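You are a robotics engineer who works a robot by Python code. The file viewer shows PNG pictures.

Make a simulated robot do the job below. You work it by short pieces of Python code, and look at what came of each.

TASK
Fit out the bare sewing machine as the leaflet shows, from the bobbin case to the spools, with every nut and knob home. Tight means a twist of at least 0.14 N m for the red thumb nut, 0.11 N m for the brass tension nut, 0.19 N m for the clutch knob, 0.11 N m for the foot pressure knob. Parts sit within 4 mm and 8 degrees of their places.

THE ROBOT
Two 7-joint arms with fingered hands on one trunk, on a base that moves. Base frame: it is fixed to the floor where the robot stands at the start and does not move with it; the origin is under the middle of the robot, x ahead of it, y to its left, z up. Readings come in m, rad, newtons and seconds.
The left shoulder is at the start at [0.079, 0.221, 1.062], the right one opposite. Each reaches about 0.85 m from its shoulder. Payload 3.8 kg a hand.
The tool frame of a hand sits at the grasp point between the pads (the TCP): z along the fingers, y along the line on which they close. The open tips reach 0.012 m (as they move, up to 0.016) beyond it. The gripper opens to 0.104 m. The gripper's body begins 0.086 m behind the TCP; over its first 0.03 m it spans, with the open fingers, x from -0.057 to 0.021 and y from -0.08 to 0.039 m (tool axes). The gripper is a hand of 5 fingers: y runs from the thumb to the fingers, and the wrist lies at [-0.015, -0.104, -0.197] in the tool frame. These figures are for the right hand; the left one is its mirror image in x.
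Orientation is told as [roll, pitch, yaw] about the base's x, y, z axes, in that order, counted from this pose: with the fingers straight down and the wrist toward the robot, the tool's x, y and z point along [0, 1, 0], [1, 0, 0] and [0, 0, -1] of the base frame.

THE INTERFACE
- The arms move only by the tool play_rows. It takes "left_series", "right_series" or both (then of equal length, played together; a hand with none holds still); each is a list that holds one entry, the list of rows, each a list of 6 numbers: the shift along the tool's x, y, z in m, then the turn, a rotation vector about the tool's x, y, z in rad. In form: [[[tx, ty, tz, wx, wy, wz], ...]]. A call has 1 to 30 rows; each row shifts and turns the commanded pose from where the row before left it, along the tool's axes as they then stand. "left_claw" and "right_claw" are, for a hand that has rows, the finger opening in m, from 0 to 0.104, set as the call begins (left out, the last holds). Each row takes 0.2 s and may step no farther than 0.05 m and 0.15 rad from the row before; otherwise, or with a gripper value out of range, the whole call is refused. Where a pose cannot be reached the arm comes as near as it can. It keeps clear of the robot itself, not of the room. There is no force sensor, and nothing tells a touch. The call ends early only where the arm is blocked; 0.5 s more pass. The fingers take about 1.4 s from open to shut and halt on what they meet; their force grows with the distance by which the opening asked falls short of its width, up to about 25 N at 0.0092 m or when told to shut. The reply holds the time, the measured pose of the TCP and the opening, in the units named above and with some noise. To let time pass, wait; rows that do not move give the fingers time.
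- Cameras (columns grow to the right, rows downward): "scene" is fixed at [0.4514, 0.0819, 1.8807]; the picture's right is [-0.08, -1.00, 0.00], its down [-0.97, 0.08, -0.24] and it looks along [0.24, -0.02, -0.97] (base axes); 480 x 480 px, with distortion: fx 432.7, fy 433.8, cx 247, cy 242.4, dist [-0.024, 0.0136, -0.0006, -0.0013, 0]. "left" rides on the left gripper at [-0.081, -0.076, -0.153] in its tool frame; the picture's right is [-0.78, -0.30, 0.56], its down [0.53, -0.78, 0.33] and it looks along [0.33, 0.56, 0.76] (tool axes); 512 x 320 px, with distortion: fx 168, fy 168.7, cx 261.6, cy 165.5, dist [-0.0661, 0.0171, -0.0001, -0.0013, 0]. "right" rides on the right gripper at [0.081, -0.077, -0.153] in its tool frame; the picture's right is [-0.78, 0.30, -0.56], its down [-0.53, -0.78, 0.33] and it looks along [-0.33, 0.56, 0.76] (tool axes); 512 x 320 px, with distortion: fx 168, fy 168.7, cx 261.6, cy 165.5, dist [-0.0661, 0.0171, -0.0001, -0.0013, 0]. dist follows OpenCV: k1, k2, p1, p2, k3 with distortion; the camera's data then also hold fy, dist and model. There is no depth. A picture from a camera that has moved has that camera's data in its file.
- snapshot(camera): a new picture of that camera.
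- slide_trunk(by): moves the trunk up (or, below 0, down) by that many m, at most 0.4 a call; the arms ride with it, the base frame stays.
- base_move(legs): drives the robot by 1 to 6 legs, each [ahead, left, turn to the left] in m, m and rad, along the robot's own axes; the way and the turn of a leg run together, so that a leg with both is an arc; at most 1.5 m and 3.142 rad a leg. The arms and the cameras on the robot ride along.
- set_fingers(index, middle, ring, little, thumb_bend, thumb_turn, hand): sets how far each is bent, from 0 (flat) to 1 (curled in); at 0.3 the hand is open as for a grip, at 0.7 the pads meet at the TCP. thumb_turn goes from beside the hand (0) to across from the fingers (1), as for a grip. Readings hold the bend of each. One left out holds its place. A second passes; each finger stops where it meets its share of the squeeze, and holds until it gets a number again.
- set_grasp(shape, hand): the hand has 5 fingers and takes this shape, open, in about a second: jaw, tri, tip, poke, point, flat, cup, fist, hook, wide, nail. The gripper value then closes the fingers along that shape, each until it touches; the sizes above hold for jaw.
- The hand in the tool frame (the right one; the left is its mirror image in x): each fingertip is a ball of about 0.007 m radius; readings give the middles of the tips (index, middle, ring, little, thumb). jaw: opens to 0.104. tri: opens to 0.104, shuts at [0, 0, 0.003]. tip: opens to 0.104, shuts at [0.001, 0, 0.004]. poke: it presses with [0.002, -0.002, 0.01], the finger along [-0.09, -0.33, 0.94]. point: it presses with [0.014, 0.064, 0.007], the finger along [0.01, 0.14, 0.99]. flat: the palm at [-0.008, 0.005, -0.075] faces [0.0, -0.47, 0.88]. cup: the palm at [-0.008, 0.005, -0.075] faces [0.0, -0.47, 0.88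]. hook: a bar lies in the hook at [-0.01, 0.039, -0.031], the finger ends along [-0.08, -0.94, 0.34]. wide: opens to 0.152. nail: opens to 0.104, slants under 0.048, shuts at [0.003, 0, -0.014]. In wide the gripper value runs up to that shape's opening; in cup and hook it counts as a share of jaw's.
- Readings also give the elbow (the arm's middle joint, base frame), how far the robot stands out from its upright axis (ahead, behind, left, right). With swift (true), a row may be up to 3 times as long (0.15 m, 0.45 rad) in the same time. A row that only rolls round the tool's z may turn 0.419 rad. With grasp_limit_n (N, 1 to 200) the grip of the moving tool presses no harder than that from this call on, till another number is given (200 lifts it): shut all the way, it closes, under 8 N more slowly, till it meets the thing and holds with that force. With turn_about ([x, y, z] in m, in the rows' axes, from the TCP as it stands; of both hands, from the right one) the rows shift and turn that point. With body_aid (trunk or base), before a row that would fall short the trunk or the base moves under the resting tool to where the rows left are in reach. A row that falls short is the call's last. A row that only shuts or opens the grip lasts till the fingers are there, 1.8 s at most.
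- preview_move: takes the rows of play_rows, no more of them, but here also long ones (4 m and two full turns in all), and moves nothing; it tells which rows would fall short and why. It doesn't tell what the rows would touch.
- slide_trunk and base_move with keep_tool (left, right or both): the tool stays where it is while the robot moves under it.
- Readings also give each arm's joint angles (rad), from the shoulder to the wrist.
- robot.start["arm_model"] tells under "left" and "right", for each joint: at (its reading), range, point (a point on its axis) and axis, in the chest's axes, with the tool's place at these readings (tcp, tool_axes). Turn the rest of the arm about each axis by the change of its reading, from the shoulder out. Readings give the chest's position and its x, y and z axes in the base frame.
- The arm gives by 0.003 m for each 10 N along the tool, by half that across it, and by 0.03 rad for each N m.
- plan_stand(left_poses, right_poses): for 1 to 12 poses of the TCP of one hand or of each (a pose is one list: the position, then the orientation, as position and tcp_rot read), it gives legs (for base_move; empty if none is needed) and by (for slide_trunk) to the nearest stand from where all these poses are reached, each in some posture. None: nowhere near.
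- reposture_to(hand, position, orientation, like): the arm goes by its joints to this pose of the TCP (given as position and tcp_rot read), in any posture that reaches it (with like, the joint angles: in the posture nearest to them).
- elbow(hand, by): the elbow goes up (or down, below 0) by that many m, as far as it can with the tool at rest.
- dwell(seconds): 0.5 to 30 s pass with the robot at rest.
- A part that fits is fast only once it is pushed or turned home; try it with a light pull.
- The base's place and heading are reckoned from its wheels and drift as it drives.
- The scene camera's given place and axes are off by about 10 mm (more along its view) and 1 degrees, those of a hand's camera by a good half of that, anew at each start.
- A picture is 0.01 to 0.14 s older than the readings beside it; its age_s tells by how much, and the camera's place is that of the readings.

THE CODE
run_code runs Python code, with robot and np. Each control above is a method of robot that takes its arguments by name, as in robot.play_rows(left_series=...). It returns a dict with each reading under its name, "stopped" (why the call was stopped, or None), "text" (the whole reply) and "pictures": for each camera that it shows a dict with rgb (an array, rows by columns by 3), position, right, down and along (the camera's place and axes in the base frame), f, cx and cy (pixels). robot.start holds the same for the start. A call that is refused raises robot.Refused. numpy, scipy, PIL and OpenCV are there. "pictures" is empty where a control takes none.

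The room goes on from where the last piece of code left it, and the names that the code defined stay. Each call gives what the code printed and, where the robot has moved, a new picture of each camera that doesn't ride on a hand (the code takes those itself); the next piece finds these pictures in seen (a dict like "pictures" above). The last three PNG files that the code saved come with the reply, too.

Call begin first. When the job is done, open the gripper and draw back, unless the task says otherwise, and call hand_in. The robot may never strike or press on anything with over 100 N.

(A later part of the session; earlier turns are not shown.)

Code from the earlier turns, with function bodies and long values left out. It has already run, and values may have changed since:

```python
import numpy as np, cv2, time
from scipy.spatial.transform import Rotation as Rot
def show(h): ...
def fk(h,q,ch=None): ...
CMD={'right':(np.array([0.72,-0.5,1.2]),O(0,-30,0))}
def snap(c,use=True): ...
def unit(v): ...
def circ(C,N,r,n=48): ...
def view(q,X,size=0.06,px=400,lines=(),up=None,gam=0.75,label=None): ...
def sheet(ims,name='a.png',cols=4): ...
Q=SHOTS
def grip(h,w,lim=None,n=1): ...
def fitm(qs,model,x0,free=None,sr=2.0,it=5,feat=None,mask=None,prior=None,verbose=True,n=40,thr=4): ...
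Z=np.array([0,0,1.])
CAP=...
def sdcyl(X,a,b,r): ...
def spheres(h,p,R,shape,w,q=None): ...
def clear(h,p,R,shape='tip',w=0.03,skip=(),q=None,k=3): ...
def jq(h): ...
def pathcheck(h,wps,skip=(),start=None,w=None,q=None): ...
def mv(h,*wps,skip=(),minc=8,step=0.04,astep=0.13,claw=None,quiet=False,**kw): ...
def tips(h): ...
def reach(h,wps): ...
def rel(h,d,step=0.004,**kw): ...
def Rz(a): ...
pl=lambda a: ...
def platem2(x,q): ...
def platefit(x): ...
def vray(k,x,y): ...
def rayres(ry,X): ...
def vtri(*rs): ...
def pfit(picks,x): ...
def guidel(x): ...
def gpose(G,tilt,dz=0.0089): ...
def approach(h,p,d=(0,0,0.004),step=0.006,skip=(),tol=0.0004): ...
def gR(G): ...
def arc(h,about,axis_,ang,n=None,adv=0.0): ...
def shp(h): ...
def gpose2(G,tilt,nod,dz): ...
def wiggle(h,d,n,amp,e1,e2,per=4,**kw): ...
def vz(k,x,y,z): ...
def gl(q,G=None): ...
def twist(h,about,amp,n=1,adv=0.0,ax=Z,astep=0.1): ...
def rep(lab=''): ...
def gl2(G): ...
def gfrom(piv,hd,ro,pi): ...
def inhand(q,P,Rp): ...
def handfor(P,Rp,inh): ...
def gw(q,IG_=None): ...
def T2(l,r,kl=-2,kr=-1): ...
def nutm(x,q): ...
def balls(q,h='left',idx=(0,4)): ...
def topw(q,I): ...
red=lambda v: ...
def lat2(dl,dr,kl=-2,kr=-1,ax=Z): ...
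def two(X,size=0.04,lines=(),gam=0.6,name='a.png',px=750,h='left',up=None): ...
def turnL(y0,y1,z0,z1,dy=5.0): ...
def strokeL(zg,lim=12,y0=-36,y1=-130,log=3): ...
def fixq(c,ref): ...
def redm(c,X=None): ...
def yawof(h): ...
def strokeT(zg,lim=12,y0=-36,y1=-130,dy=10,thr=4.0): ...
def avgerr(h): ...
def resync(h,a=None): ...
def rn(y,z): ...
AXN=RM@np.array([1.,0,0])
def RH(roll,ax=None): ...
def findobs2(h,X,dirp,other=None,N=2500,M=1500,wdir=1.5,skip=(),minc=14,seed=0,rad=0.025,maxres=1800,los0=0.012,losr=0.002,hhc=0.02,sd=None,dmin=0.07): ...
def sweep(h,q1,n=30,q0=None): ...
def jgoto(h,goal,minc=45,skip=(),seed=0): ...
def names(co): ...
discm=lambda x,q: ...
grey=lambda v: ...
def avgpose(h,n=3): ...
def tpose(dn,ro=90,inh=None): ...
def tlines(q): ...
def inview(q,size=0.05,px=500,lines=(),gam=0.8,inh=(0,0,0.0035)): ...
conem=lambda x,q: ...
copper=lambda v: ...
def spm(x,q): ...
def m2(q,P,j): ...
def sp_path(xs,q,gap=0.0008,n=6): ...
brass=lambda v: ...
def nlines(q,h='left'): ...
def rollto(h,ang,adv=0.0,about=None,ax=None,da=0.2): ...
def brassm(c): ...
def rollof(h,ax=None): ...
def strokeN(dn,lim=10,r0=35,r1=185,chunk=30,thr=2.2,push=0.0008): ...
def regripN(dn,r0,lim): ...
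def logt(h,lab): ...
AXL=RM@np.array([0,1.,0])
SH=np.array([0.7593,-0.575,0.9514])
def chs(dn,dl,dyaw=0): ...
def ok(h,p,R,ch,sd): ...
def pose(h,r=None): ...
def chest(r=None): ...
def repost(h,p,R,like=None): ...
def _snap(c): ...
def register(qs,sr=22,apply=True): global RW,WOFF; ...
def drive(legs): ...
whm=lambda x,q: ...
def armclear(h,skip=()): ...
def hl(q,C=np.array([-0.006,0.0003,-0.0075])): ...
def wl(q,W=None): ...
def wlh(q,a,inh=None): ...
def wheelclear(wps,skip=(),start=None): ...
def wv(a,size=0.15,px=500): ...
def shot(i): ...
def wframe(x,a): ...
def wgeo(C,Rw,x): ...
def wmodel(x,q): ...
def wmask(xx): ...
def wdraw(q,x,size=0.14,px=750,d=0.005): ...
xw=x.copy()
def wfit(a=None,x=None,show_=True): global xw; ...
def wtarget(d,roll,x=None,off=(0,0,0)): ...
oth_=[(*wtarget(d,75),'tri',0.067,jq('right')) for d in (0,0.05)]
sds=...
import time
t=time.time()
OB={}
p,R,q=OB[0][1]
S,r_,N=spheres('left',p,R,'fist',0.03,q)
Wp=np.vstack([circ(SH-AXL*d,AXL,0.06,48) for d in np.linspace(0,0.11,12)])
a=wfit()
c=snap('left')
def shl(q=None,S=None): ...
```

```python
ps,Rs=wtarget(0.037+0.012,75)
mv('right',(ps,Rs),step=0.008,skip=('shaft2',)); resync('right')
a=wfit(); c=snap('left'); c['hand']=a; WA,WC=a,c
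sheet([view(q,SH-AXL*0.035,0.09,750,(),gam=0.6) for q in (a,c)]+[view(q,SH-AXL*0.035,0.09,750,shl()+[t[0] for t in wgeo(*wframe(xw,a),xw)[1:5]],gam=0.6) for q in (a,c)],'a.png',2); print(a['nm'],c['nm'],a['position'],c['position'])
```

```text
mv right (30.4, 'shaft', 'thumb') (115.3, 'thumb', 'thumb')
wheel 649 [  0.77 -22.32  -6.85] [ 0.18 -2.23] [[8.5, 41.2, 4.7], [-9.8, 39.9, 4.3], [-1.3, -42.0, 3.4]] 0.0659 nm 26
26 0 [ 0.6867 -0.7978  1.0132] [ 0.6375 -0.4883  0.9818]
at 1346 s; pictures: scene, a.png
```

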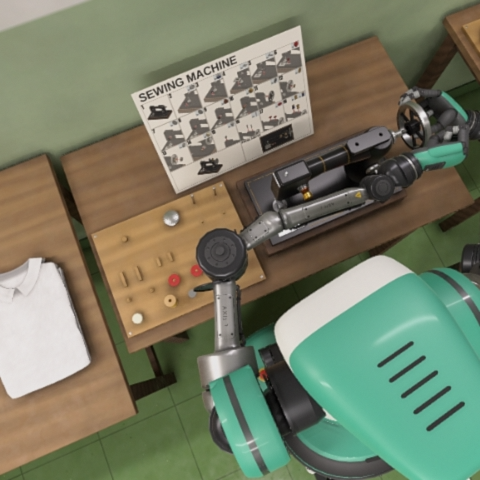

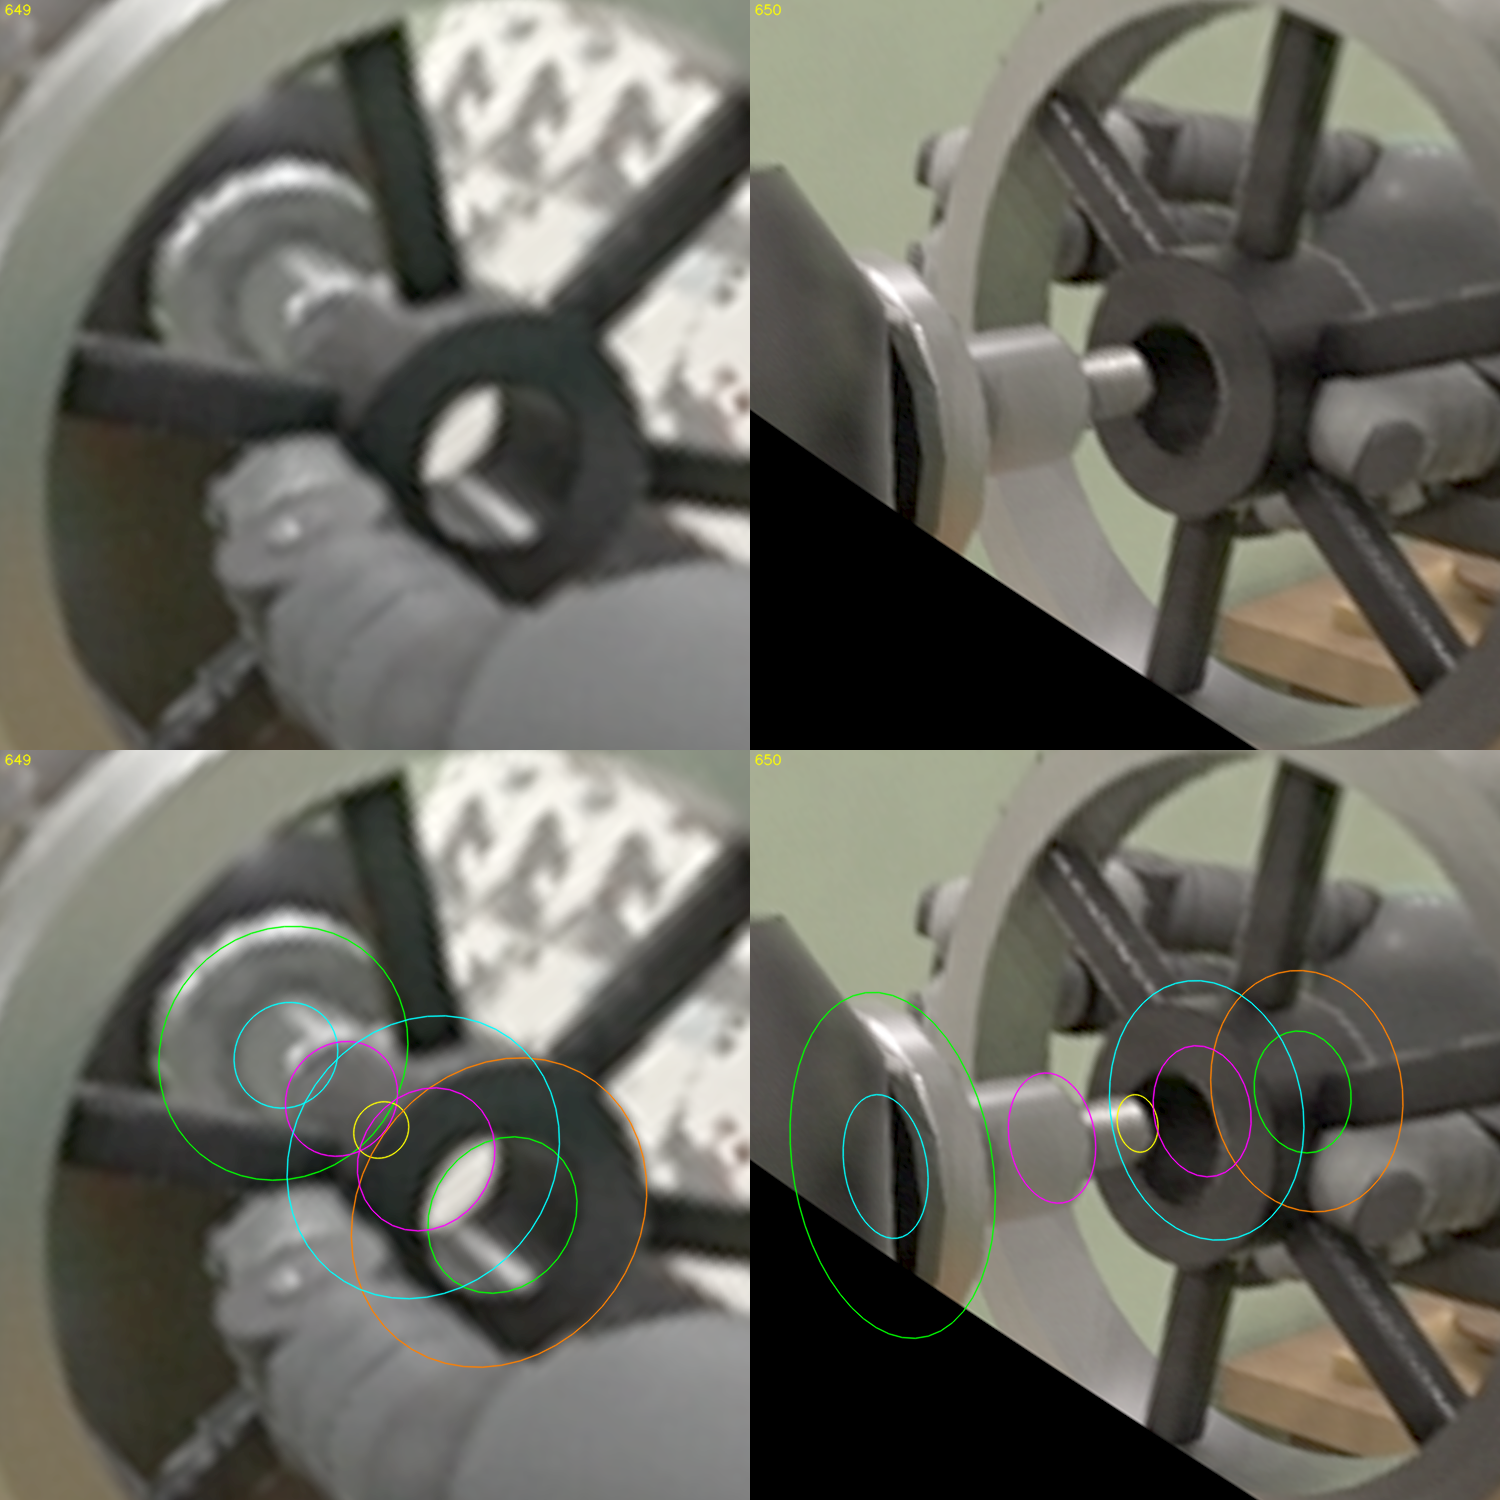

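```python
Rax=RH(0,AXL)
def silh(q,P0,P1,r,n=12):
    v=q['position']-P0; ax=unit(P1-P0); vp_=v-ax*(v@ax); d=np.linalg.norm(vp_); e1=vp_/d; e2=np.cross(ax,e1); ca=r/d; sa=np.sqrt(1-ca*ca)
    return [np.linspace(P0,P1,n)+r*(e1*ca+s*e2*sa) for s in (1,-1)]
def jw(x): return x[:3],Rax@Rot.from_rotvec([x[3],x[4],0]).as_matrix()
def jmodel(x,q):
    off=x[12:15] if q['cam']=='left' else x[15:18]; C,Rw=jw(x); S=SH+off
    out=wgeo(C+off,Rw,x)
    out+=[(circ(S,AXL,x[19],60),'all',0)]+[(L,'all',0) for L in silh(q,S-AXL*0.010,S-AXL*(x[20]-0.002),x[18])]+[(circ(S-AXL*x[20],AXL,x[18],32),'all',0)]+[(L,'all',0) for L in silh(q,S-AXL*(x[20]+0.006),S-AXL*0.035,x[21],6)]
    return out
def jmask(xx,a):
    def m(q,P,j):
        off=xx[12:15] if q['cam']=='left' else xx[15:18]; C,Rw=jw(xx); C=C+off; S0=SH+off; z=Rw[:,2]; cam=q['position']; S,r,N=spheres('right',a['vp'],a['vR'],'tri',0.069)
        v=cam-P; L=P[:,None]+v[:,None]*np.linspace(0,0.8,50)[None,:,None]; left=q['cam']=='left'
        ok=np.ones(len(P),bool) if left else (np.linalg.norm(L[:,:,None]-S[None,None],axis=3)-r).min((1,2))>0.003
        dv=v@z
        def rad(d): t=((C+z*d-P)@z)/dv; X=P+v*t[:,None]-C; return np.linalg.norm(X-np.outer(X@z,z),axis=1)
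        ri,rh,rb,h0,h1,ro,th=xx[5:12]
        if j<8:
            near,far=((5,3,4),(0,1,2)) if left else ((0,1,2),(5,3,4)); d0=(th,h1) if left else (0,h0)
            if j==far[0]: ok&=rad(d0[0])<ri-0.003
            if j==far[1]: ok&=(rad(d0[1])>rh+0.004)&(((P-C)*(v-np.outer(dv,z))).sum(1)>0)
            if j==far[2]: ok&=rad(d0[1])<rb-0.001
            if left:
                Lf=L.reshape(-1,3); dd=np.minimum(np.minimum(sdcyl(Lf,S0+AXL*0.05,S0,0.02),sdcyl(Lf,S0,S0-AXL*0.023,0.0075)),sdcyl(Lf,S0,S0-AXL*0.037,0.0035)); dd=np.minimum(dd,sdcyl(Lf,*CAP['pillar']))
                ok&=dd.reshape(len(P),-1).min(1)>0.001
        else:
            facing=((P-S0)*(v-np.outer(v@AXL,AXL))).sum(1)/np.linalg.norm(v-np.outer(v@AXL,AXL),axis=1)
            if left:
                if j==8: ok&=facing>0.006
                if j==11: ok&=facing>0.002
            else:
                if j>8: ok&=False
                ok&=(np.minimum(rad(0),rad(h1))>rh+0.002)&(np.maximum(rad(0),rad(th))<ri-0.002)
        return ok
    return m
C_,R_=wframe(xw,WA); rv=Rot.from_matrix(Rax.T@R_); zz=Rax.T@R_[:,2]
xj=np.r_[C_+[0,0.001,-0.002],-zz[1],zz[0],xw[5:12],[-0.0005,0.0005,-0.001],[-0.0005,0,0.001+0.0005],0.0075,0.018,0.023,0.0035]
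PRI=[.005]*3+[.05]*2+[.001,.001,.001,.001,.002,.001,.001]+[.0012]*6+[.0005,.001,.001,.0005]
for k in range(2): xj=fitm([WA,WC],jmodel,xj,sr=4 if k==0 else 2,it=6,mask=jmask(xj,WA),prior=PRI,verbose=False)
def jrep(x):
    C,Rw=jw(x); F=C+Rw[:,2]*x[9]-SH; print('hub face-SH (n,l,z) mm',(np.array([F@AXN,F@AXL,F[2]])*1e3).round(2),'tilt n,z deg',np.degrees([Rw[:,2]@AXN,Rw[2,2]]).round(2),'geo',(x[5:12]*1e3).round(2),'offs',(x[12:18]*1e3).round(1),(x[18:]*1e3).round(2)); return F
jrep(xj)
def jdraw(q,x,a,size=0.09,X=None):
    m=jmask(x,a); ls=[]
    for j,c in enumerate(jmodel(x,q)):
        ok=m(q,c[0],j)
        for idx in np.split(np.arange(len(ok)),np.where(np.diff(ok.astype(int))!=0)[0]+1):
            if ok[idx[0]] and len(idx)>1: ls.append(c[0][idx])
    return view(q,SH-AXL*0.035 if X is None else X,size,750,ls,gam=0.6)
sheet([jdraw(q,xj,WA,s) for s in (0.09,0.17) for q in (WA,WC)],'a.png',2)
```

```text
hub face-SH (n,l,z) mm [  2.59 -46.32  -2.65] tilt n,z deg [ 0.05 -0.95] geo [47.46 16.58  8.61  0.35 21.62 59.25 15.55] offs [-1.3  1.7 -0.2 -0.8 -0.4  1.8] [ 7.79 17.81 22.26  2.91]
at 1346 s; pictures: a.png
```

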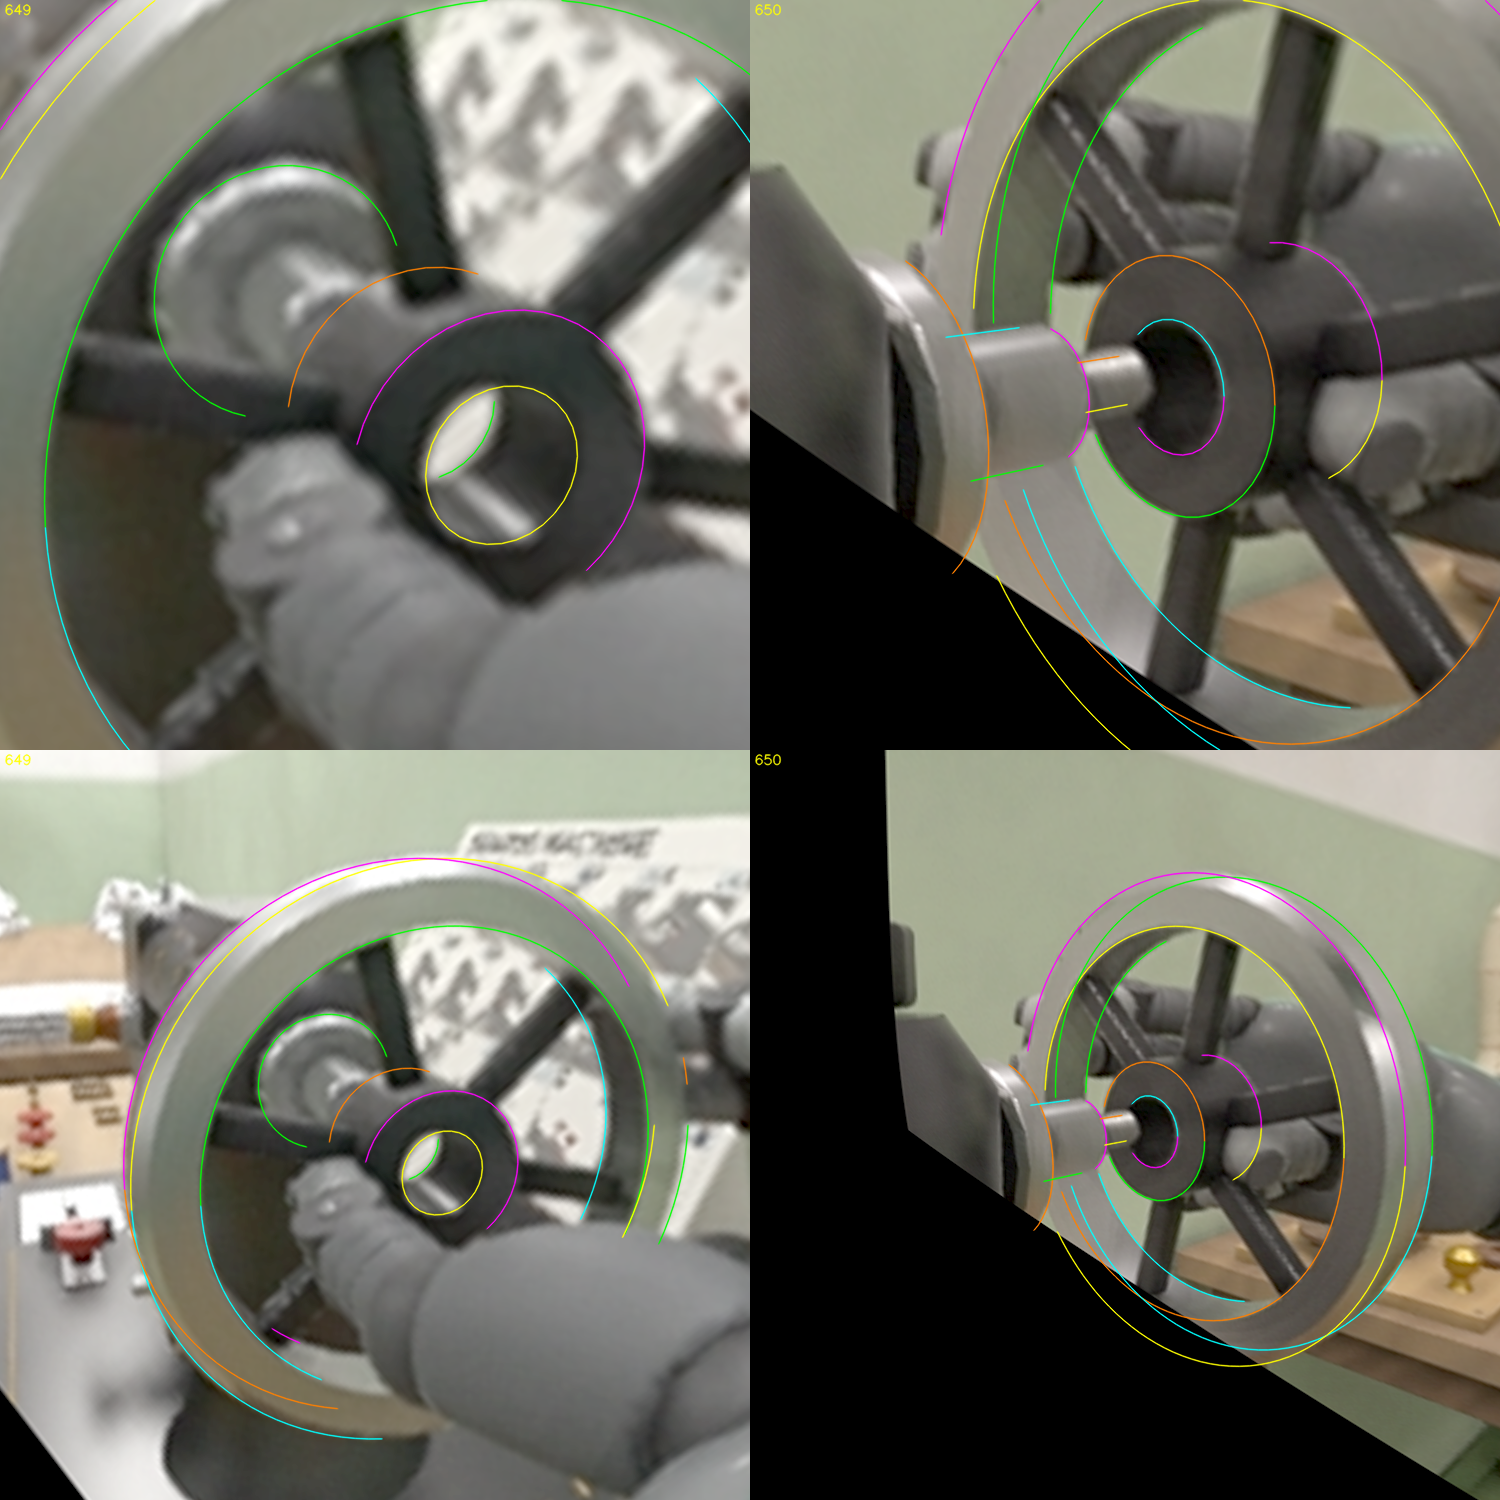

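```python
rel('right',-AXN*0.0022+Z*0.0026,step=0.002)
rel('right',AXL*0.016,step=0.003)
def jshot(dl=0.0,dv=(0,0,0),sr=3):
    global xj,WA,WC
    WA=snap('right'); WC=snap('left'); xj=xj.copy(); xj[:3]+=AXL*dl+np.array(dv)
    for k in range(2): xj=fitm([WA,WC],jmodel,xj,free=[0,1,2,3,4,12,13,14,15,16,17],sr=sr if k==0 else 1.5,it=5,mask=jmask(xj,WA),prior=PRI,verbose=False)
    F=jrep(xj); print('vp-cmd',((WA['vp']-CMD['right'][0])*1e3).round(1),WA['nm'],(tips('right')[[0,1,4]]*1e3).round(1).tolist()); return F
F=jshot(0.016,-AXN*0.0022+Z*0.0026)
sheet([view(q,SH-AXL*0.025,0.07,750,(),gam=0.6) for q in (WA,WC)]+[jdraw(q,xj,WA,0.07,SH-AXL*0.025) for q in (WA,WC)],'a.png',2)
oth_=[(*wtarget(d,75),'tri',0.067,jq('right')) for d in (0,0.03)]
OB[2]=findobs2('left',SH-AXL*0.023,[-0.05,0.6,0.8],other=oth_,skip=('shaft','shaft2','collar'),rad=0.022,N=4000,sd=[jq('left')],minc=25)
```

```text
hub face-SH (n,l,z) mm [  0.61 -29.52  -1.65] tilt n,z deg [-0.07 -0.84] geo [47.46 16.58  8.61  0.35 21.62 59.25 15.55] offs [-1.   1.4 -0.3 -0.7 -1.2  2. ] [ 7.79 17.81 22.26  2.91]
vp-cmd [ 0.1  0.1 -0.2] 27 [[8.5, 41.2, 4.7], [-8.9, 42.3, 3.4], [-1.4, -41.3, 3.1]]
obs s 7.50 [ 0.616 -0.532  0.935] [-9. 69. 33.] D 0.144 dir [-0.05  0.6   0.8 ] uv [372.  52.] q [ 1.9 -0.2 -1.6  1.2 -1.   1.3 -1.1]
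obs s 7.50 [ 0.883 -0.511  0.942] [-13. -18. -24.] D 0.158 dir [-0.05  0.6   0.8 ] uv [449. 198.] q [ 1.7 -0.2 -1.4  1.1  0.8 -0.9  1.1]
obs s 7.42 [ 0.622 -0.46   0.954] [ 4. 60. 42.] D 0.191 dir [-0.04  0.67  0.74] uv [446.  55.] q [ 1.8 -0.1 -1.4  1.3 -1.2  1.6 -1. ]
at 1348 s; pictures: scene, a.png
```

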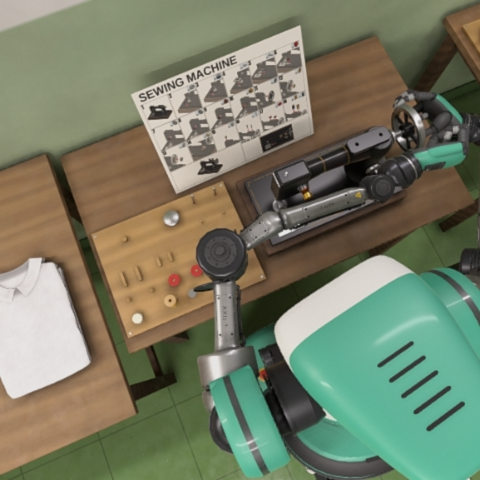

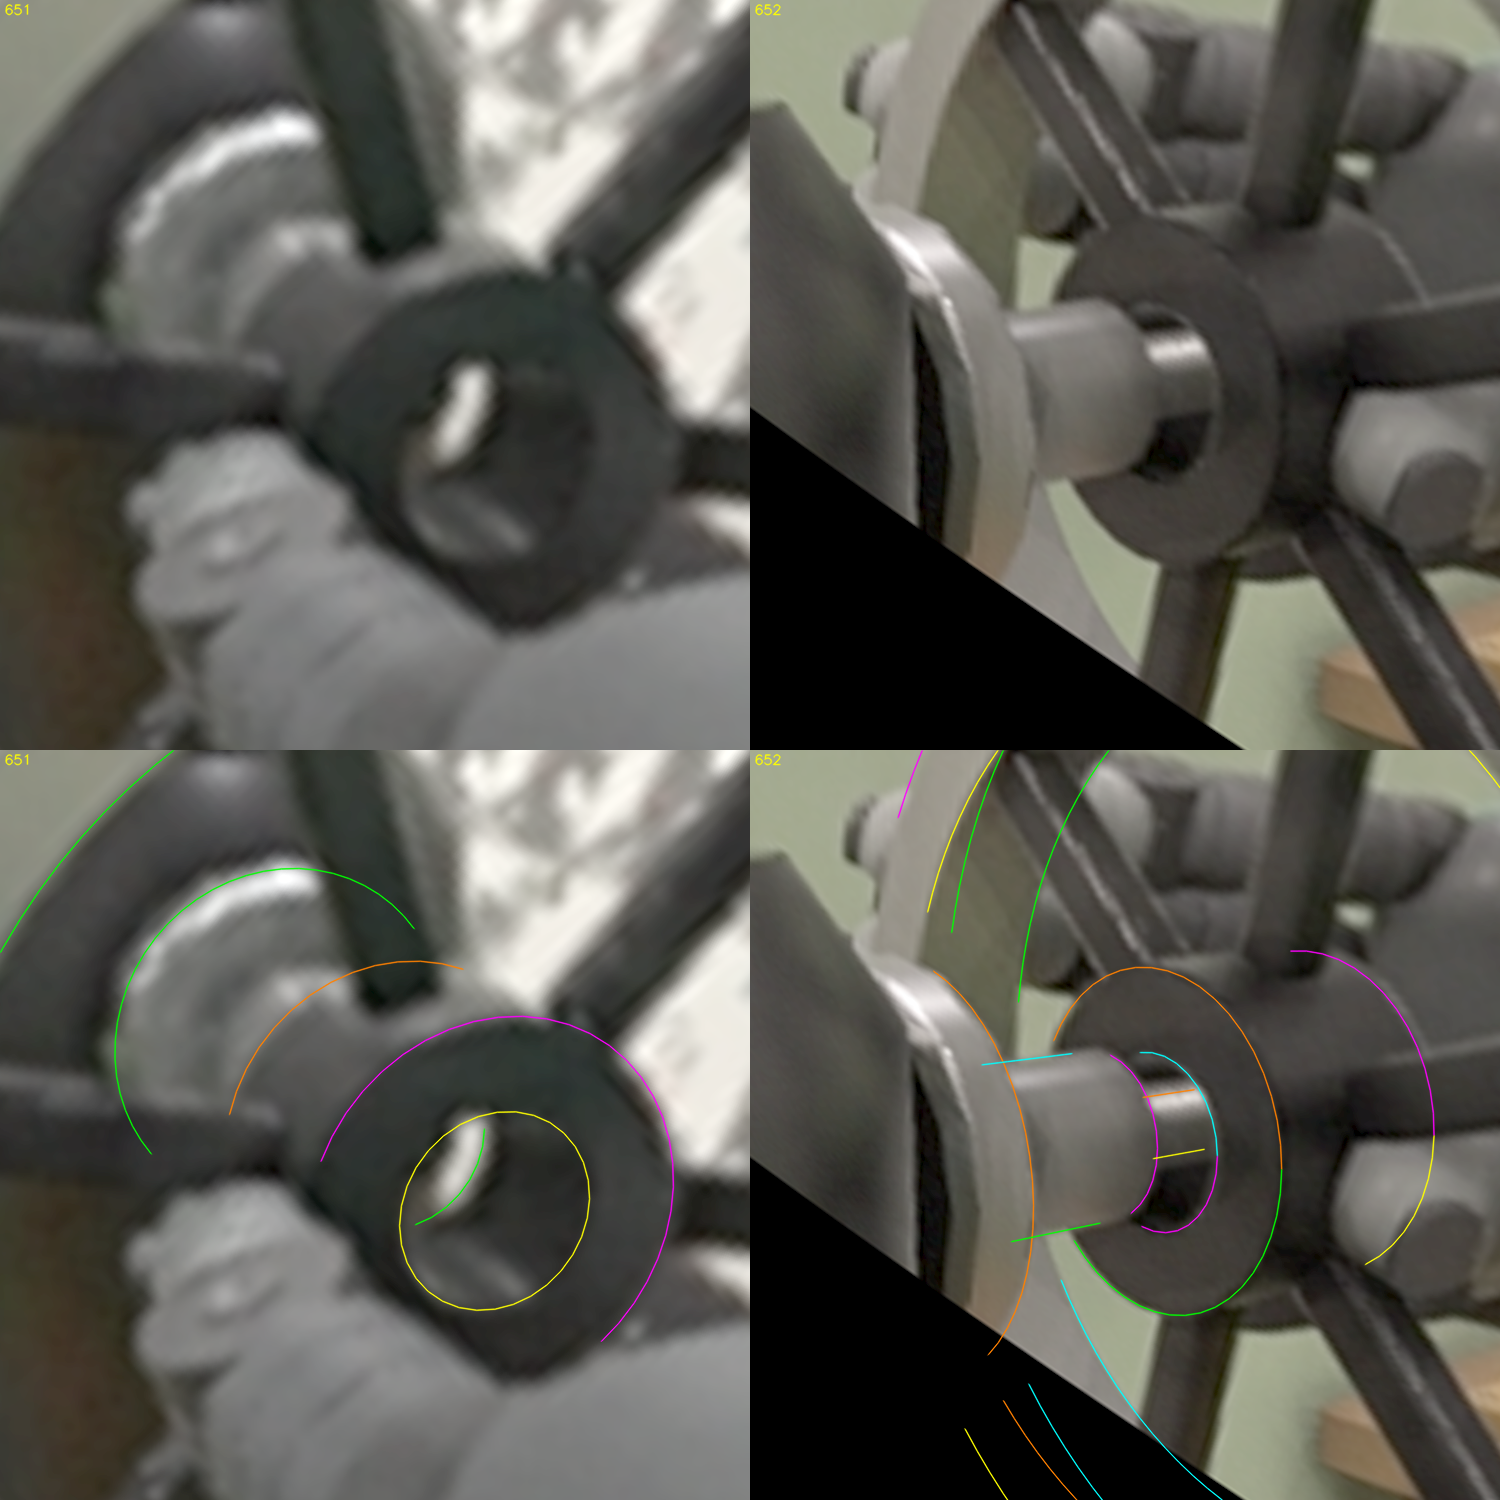

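```python
rel('right',-AXN*0.0004+Z*0.0014+AXL*0.004,step=0.002); F=jshot(0.004,Z*0.0014); ims=[view(WC,SH-AXL*0.02,0.05,500,(),gam=0.6)]
rel('right',np.clip(-(F-AXL*(F@AXL)),-0.001,0.001)*0.7+AXL*0.002,step=0.002); F=jshot(0.002); ims.append(view(WC,SH-AXL*0.02,0.05,500,(),gam=0.6))
for k in range(4):
    rel('right',AXL*0.0012,step=0.002); l0=F@AXL; F=jshot(0.001); ims.append(view(WC,SH-AXL*0.02,0.05,500,(),gam=0.6))
    if F@AXL-l0<0.0004 and k>0: break
sheet(ims,'a.png',3)
```

```text
hub face-SH (n,l,z) mm [ -0.16 -25.66   0.02] tilt n,z deg [-0.04 -0.56] geo [47.46 16.58  8.61  0.35 21.62 59.25 15.55] offs [-1.   1.4 -0.3 -0.9 -1.2  1.8] [ 7.79 17.81 22.26  2.91]
vp-cmd [-0.2 -0.1 -0.9] 23 [[8.5, 41.2, 4.7], [-8.8, 41.1, 4.3], [-0.9, -41.9, 2.9]]
hub face-SH (n,l,z) mm [  0.27 -23.47   0.71] tilt n,z deg [ 0.24 -0.89] geo [47.46 16.58  8.61  0.35 21.62 59.25 15.55] offs [-1.   1.4 -0.4 -1.3 -1.3  1.7] [ 7.79 17.81 22.26  2.91]
vp-cmd [-0. -0. -1.] 23 [[8.5, 41.2, 4.7], [-10.0, 40.4, 4.2], [-0.1, -42.3, 2.4]]
hub face-SH (n,l,z) mm [  0.08 -23.05   0.6 ] tilt n,z deg [ 0.35 -1.58] geo [47.46 16.58  8.61  0.35 21.62 59.25 15.55] offs [-1.4  1.7 -0.3 -1.1 -0.6  1.8] [ 7.79 17.81 22.26  2.91]
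vp-cmd [-0.1 -0.1 -0.8] 25 [[8.5, 41.2, 4.7], [-10.0, 40.4, 4.2], [-0.1, -42.3, 2.4]]
hub face-SH (n,l,z) mm [ -0.   -21.85   0.6 ] tilt n,z deg [ 0.1  -1.05] geo [47.46 16.58  8.61  0.35 21.62 59.25 15.55] offs [-0.9  1.5 -0.3 -1.2 -1.   2. ] [ 7.79 17.81 22.26  2.91]
vp-cmd [-0.1 -0.4 -0.8] 23 [[8.5, 41.2, 4.7], [-10.0, 40.4, 4.2], [-0.1, -42.3, 2.4]]
hub face-SH (n,l,z) mm [ -0.25 -19.98  -0.07] tilt n,z deg [-0.02 -0.69] geo [47.46 16.58  8.61  0.35 21.62 59.25 15.55] offs [-0.7  1.5 -0.4 -0.7 -1.1  1.7] [ 7.79 17.81 22.26  2.91]
vp-cmd [-0.1  0.  -1. ] 27 [[8.5, 41.2, 4.7], [-10.0, 40.4, 4.2], [-1.4, -42.2, 4.1]]
hub face-SH (n,l,z) mm [  0.16 -18.83  -0.  ] tilt n,z deg [-0.  -0.7] geo [47.46 16.58  8.61  0.35 21.62 59.25 15.55] offs [-1.   1.4 -0.3 -0.8 -1.2  1.9] [ 7.79 17.81 22.26  2.91]
vp-cmd [ 0.1 -0.  -0.7] 27 [[8.5, 41.2, 4.7], [-10.0, 40.4, 4.2], [-1.4, -42.2, 4.1]]
at 1352 s; pictures: scene, a.png
```

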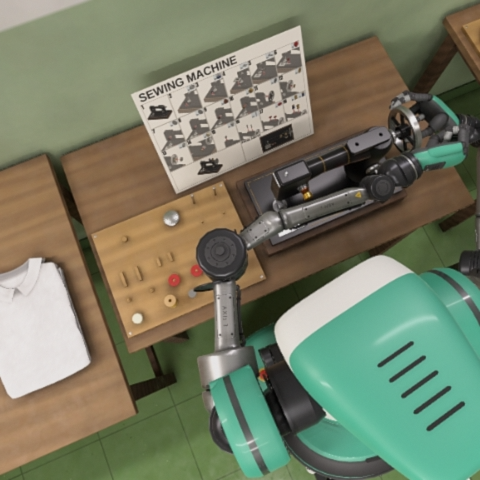

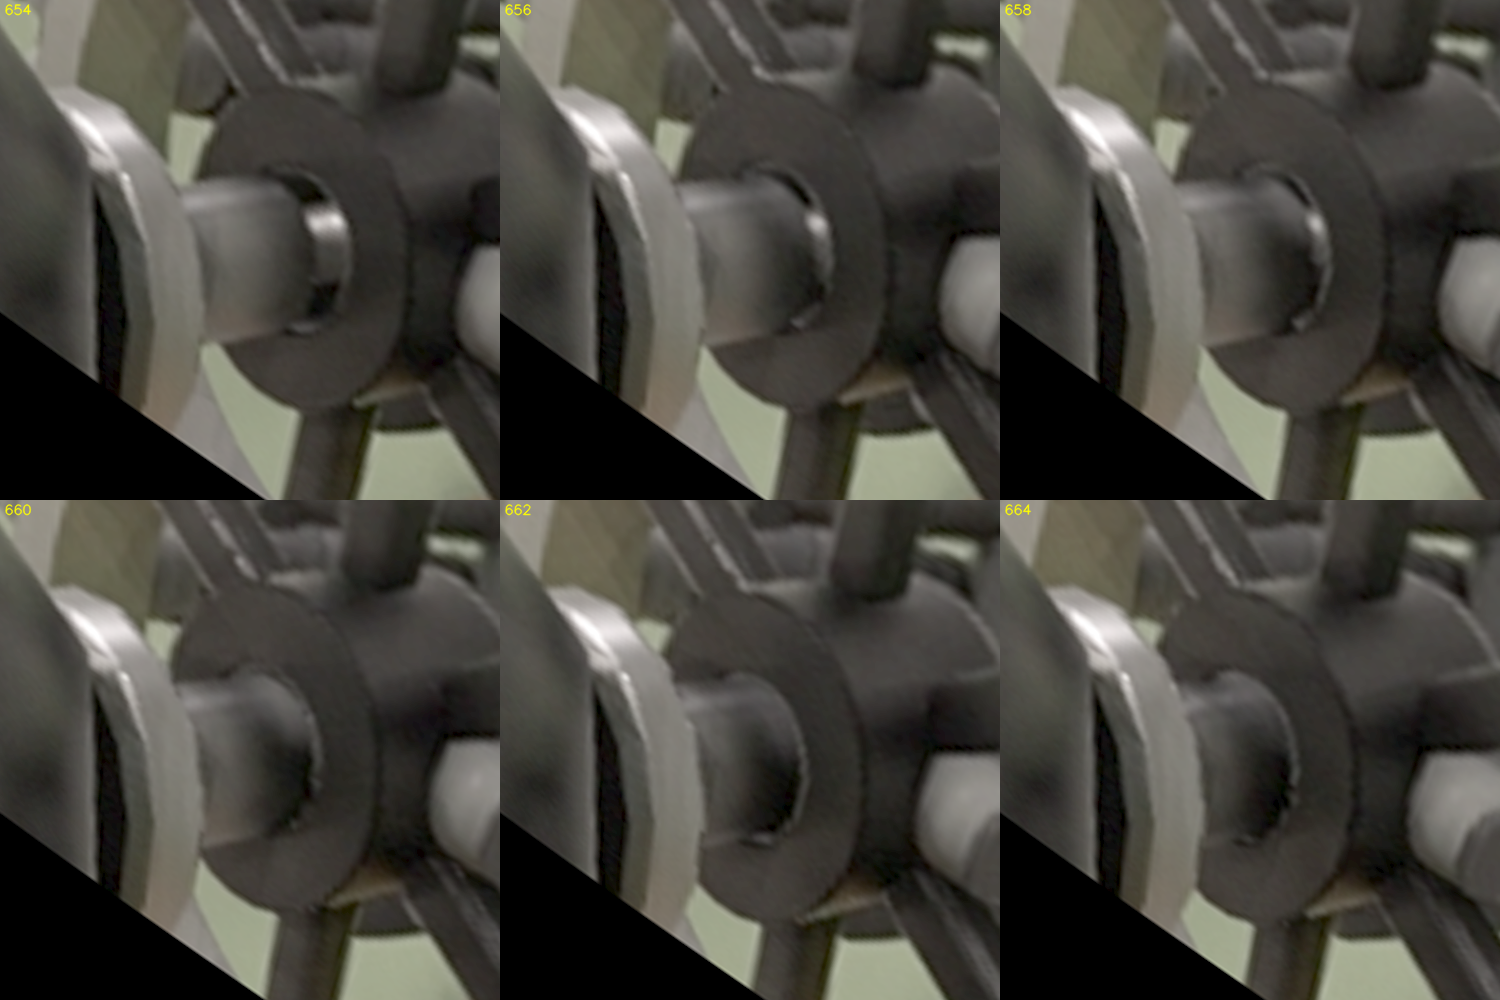

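```python
ims=[]
for k in range(9):
    l0=F@AXL; st=min(0.003,max(0.001,-l0-0.0005)); rel('right',AXL*st,step=0.002); F=jshot(st*0.9); ims.append(view(WC,SH-AXL*0.012,0.05,500,(),gam=0.6))
    if F@AXL-l0<st*0.35 or F@AXL>0.0008: break
sheet(ims[-6:],'a.png',3)
```

```text
hub face-SH (n,l,z) mm [ -0.24 -15.47   0.13] tilt n,z deg [ 0.03 -0.66] geo [47.46 16.58  8.61  0.35 21.62 59.25 15.55] offs [-0.8  1.4 -0.2 -0.6 -1.   1.7] [ 7.79 17.81 22.26  2.91]
vp-cmd [-0.1  0.5 -0.7] 30 [[8.5, 41.2, 4.7], [-10.0, 40.4, 4.2], [-1.4, -42.2, 4.1]]
hub face-SH (n,l,z) mm [ -0.21 -13.11   0.31] tilt n,z deg [-0.03 -0.67] geo [47.46 16.58  8.61  0.35 21.62 59.25 15.55] offs [-0.8  1.3 -0.4 -0.8 -1.3  1.6] [ 7.79 17.81 22.26  2.91]
vp-cmd [-0.2 -0.4 -0.6] 30 [[8.5, 41.2, 4.7], [-10.0, 40.4, 4.2], [-1.4, -42.2, 4.1]]
hub face-SH (n,l,z) mm [  0.07 -10.37   0.37] tilt n,z deg [ 0.01 -1.28] geo [47.46 16.58  8.61  0.35 21.62 59.25 15.55] offs [-0.5  1.  -0.6 -0.6 -0.8  1.4] [ 7.79 17.81 22.26  2.91]
vp-cmd [ 0.2 -0.  -0.6] 27 [[8.5, 41.2, 4.7], [-10.0, 40.4, 4.2], [-2.0, -42.0, 2.7]]
hub face-SH (n,l,z) mm [ 0.23 -7.08  0.63] tilt n,z deg [-0.18 -1.48] geo [47.46 16.58  8.61  0.35 21.62 59.25 15.55] offs [-0.5  0.9 -0.7 -1.5 -0.9  1.6] [ 7.79 17.81 22.26  2.91]
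vp-cmd [-0.4  0.3 -0.1] 28 [[8.5, 41.2, 4.7], [-10.0, 40.4, 4.2], [-2.0, -42.0, 2.7]]
hub face-SH (n,l,z) mm [-0.38 -3.35  0.07] tilt n,z deg [-0.02 -1.  ] geo [47.46 16.58  8.61  0.35 21.62 59.25 15.55] offs [-0.5  1.1 -0.4 -0.5 -1.   1.7] [ 7.79 17.81 22.26  2.91]
vp-cmd [-0.2  0.6 -0.5] 30 [[8.5, 41.2, 4.7], [-10.0, 40.4, 4.2], [-2.0, -42.0, 2.7]]
hub face-SH (n,l,z) mm [-0.07 -1.56  0.93] tilt n,z deg [-0.3   0.09] geo [47.46 16.58  8.61  0.35 21.62 59.25 15.55] offs [-0.6  1.1 -0.5 -0.8 -0.8  1.4] [ 7.79 17.81 22.26  2.91]
vp-cmd [ 0.  -0.2 -0.7] 29 [[8.5, 41.2, 4.7], [-10.0, 40.4, 4.2], [-1.3, -41.9, 2.6]]
hub face-SH (n,l,z) mm [ 1.08 -2.51  0.74] tilt n,z deg [-0.29  0.08] geo [47.46 16.58  8.61  0.35 21.62 59.25 15.55] offs [-1.9  2.1 -0.3 -1.9  0.2  1.6] [ 7.79 17.81 22.26  2.91]
vp-cmd [ 0.1 -1.2 -0.7] 25 [[8.5, 41.2, 4.7], [-10.0, 40.4, 4.2], [-1.3, -41.9, 2.6]]
at 1357 s; pictures: scene, a.png
```

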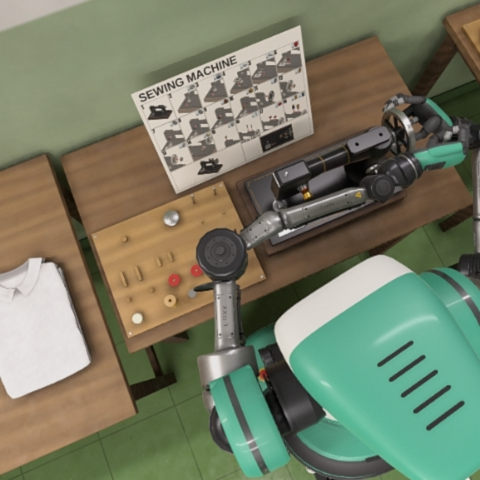

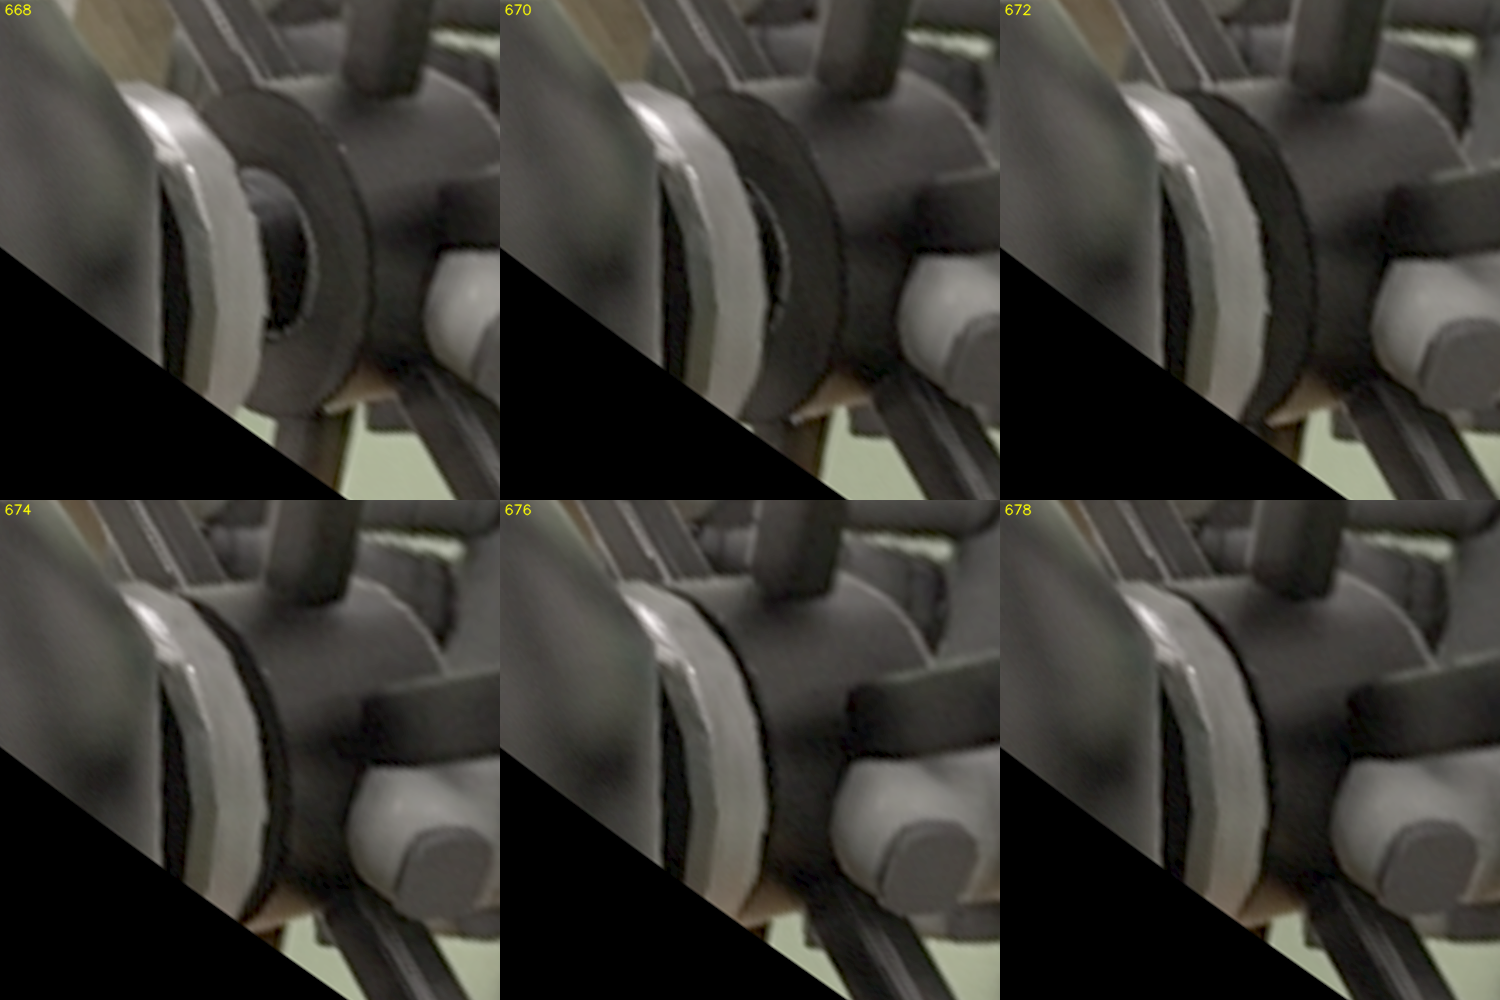

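```python
ims=[view(WC,SH-AXL*0.012,0.05,500,(),gam=0.6)]
rel('right',AXL*0.0015,step=0.001); F=jshot(0.0); ims.append(view(WC,SH-AXL*0.012,0.05,500,(),gam=0.6))
Cw=CMD['right'][0]+CMD['right'][1]@xw[:3]
twist('right',Cw,0.06,n=1,ax=AXL,astep=0.06); F=jshot(0.0); ims.append(view(WC,SH-AXL*0.012,0.05,500,(),gam=0.6))
ims+=[view(WA,SH-AXL*0.022,0.05,500,(),gam=0.6),view(WA,SH-AXL*0.022,0.15,500,(),gam=0.6),view(WC,SH-AXL*0.012,0.15,500,(),gam=0.6)]
sheet(ims,'a.png',3)
```

```text
hub face-SH (n,l,z) mm [ 1.25 -2.84  0.48] tilt n,z deg [-0.22 -0.05] geo [47.46 16.58  8.61  0.35 21.62 59.25 15.55] offs [-1.   2.4  0.3 -2.2  0.4  1.8] [ 7.79 17.81 22.26  2.91]
vp-cmd [-0.1 -2.7 -0.7] 26 [[8.5, 41.2, 4.7], [-10.0, 40.4, 4.2], [-1.3, -41.9, 2.6]]
hub face-SH (n,l,z) mm [ 1.59 -2.61  0.76] tilt n,z deg [-0.04  0.15] geo [47.46 16.58  8.61  0.35 21.62 59.25 15.55] offs [-1.   2.5  0.1 -1.9  0.6  1.2] [ 7.79 17.81 22.26  2.91]
vp-cmd [ 0.4 -2.2 -0.6] 28 [[8.5, 41.2, 4.7], [-10.0, 40.4, 4.2], [-1.3, -41.9, 2.6]]
at 1358 s; pictures: scene, a.png
```

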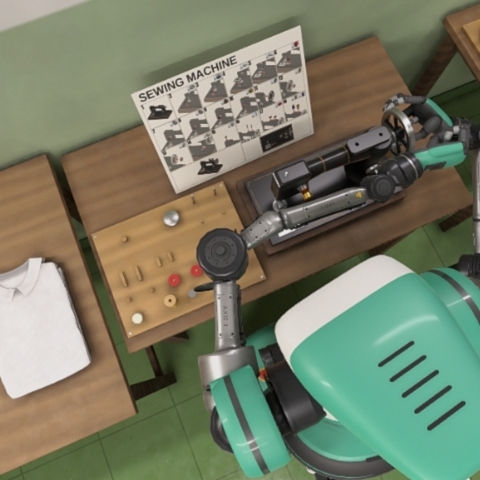

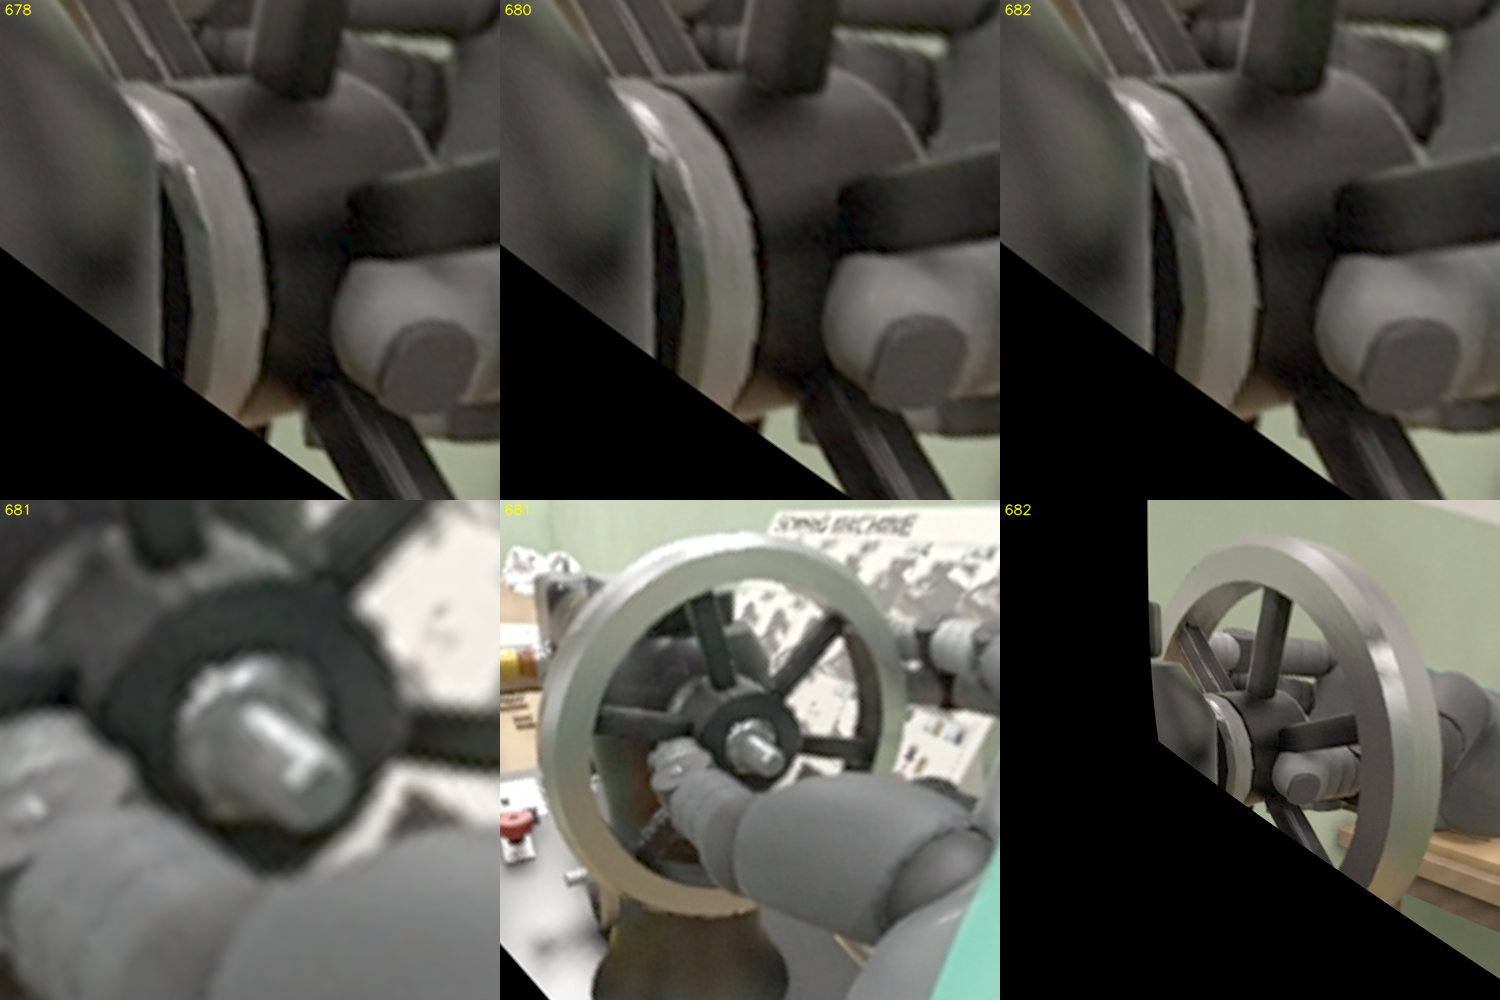

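```python
rel('right',-AXL*0.0015,step=0.002)
grip('right',0.086,25,n=3); print((tips('right')[[0,1,4]]*1e3).round(1).tolist())
a0=snap('right'); c0=snap('left')
rel('right',-AXL*0.02,step=0.005); rel('right',-AXL*0.04,step=0.01); resync('right')
a=snap('right'); c=snap('left')
sheet([view(c0,SH-AXL*0.012,0.05,500,(),gam=0.6),view(c,SH-AXL*0.012,0.05,500,(),gam=0.6),view(c,SH-AXL*0.012,0.15,500,(),gam=0.6),view(a0,SH-AXL*0.022,0.15,500,(),gam=0.6),view(a,SH-AXL*0.022,0.15,500,(),gam=0.6),view(a,SH-AXL*0.022,0.05,500,shl(),gam=0.6)],'a.png',3)
```

```text
[[9.0, 49.7, 4.1], [-8.9, 50.4, 4.9], [-0.1, -50.4, 2.5]]
at 1363 s; pictures: scene, a.png
```

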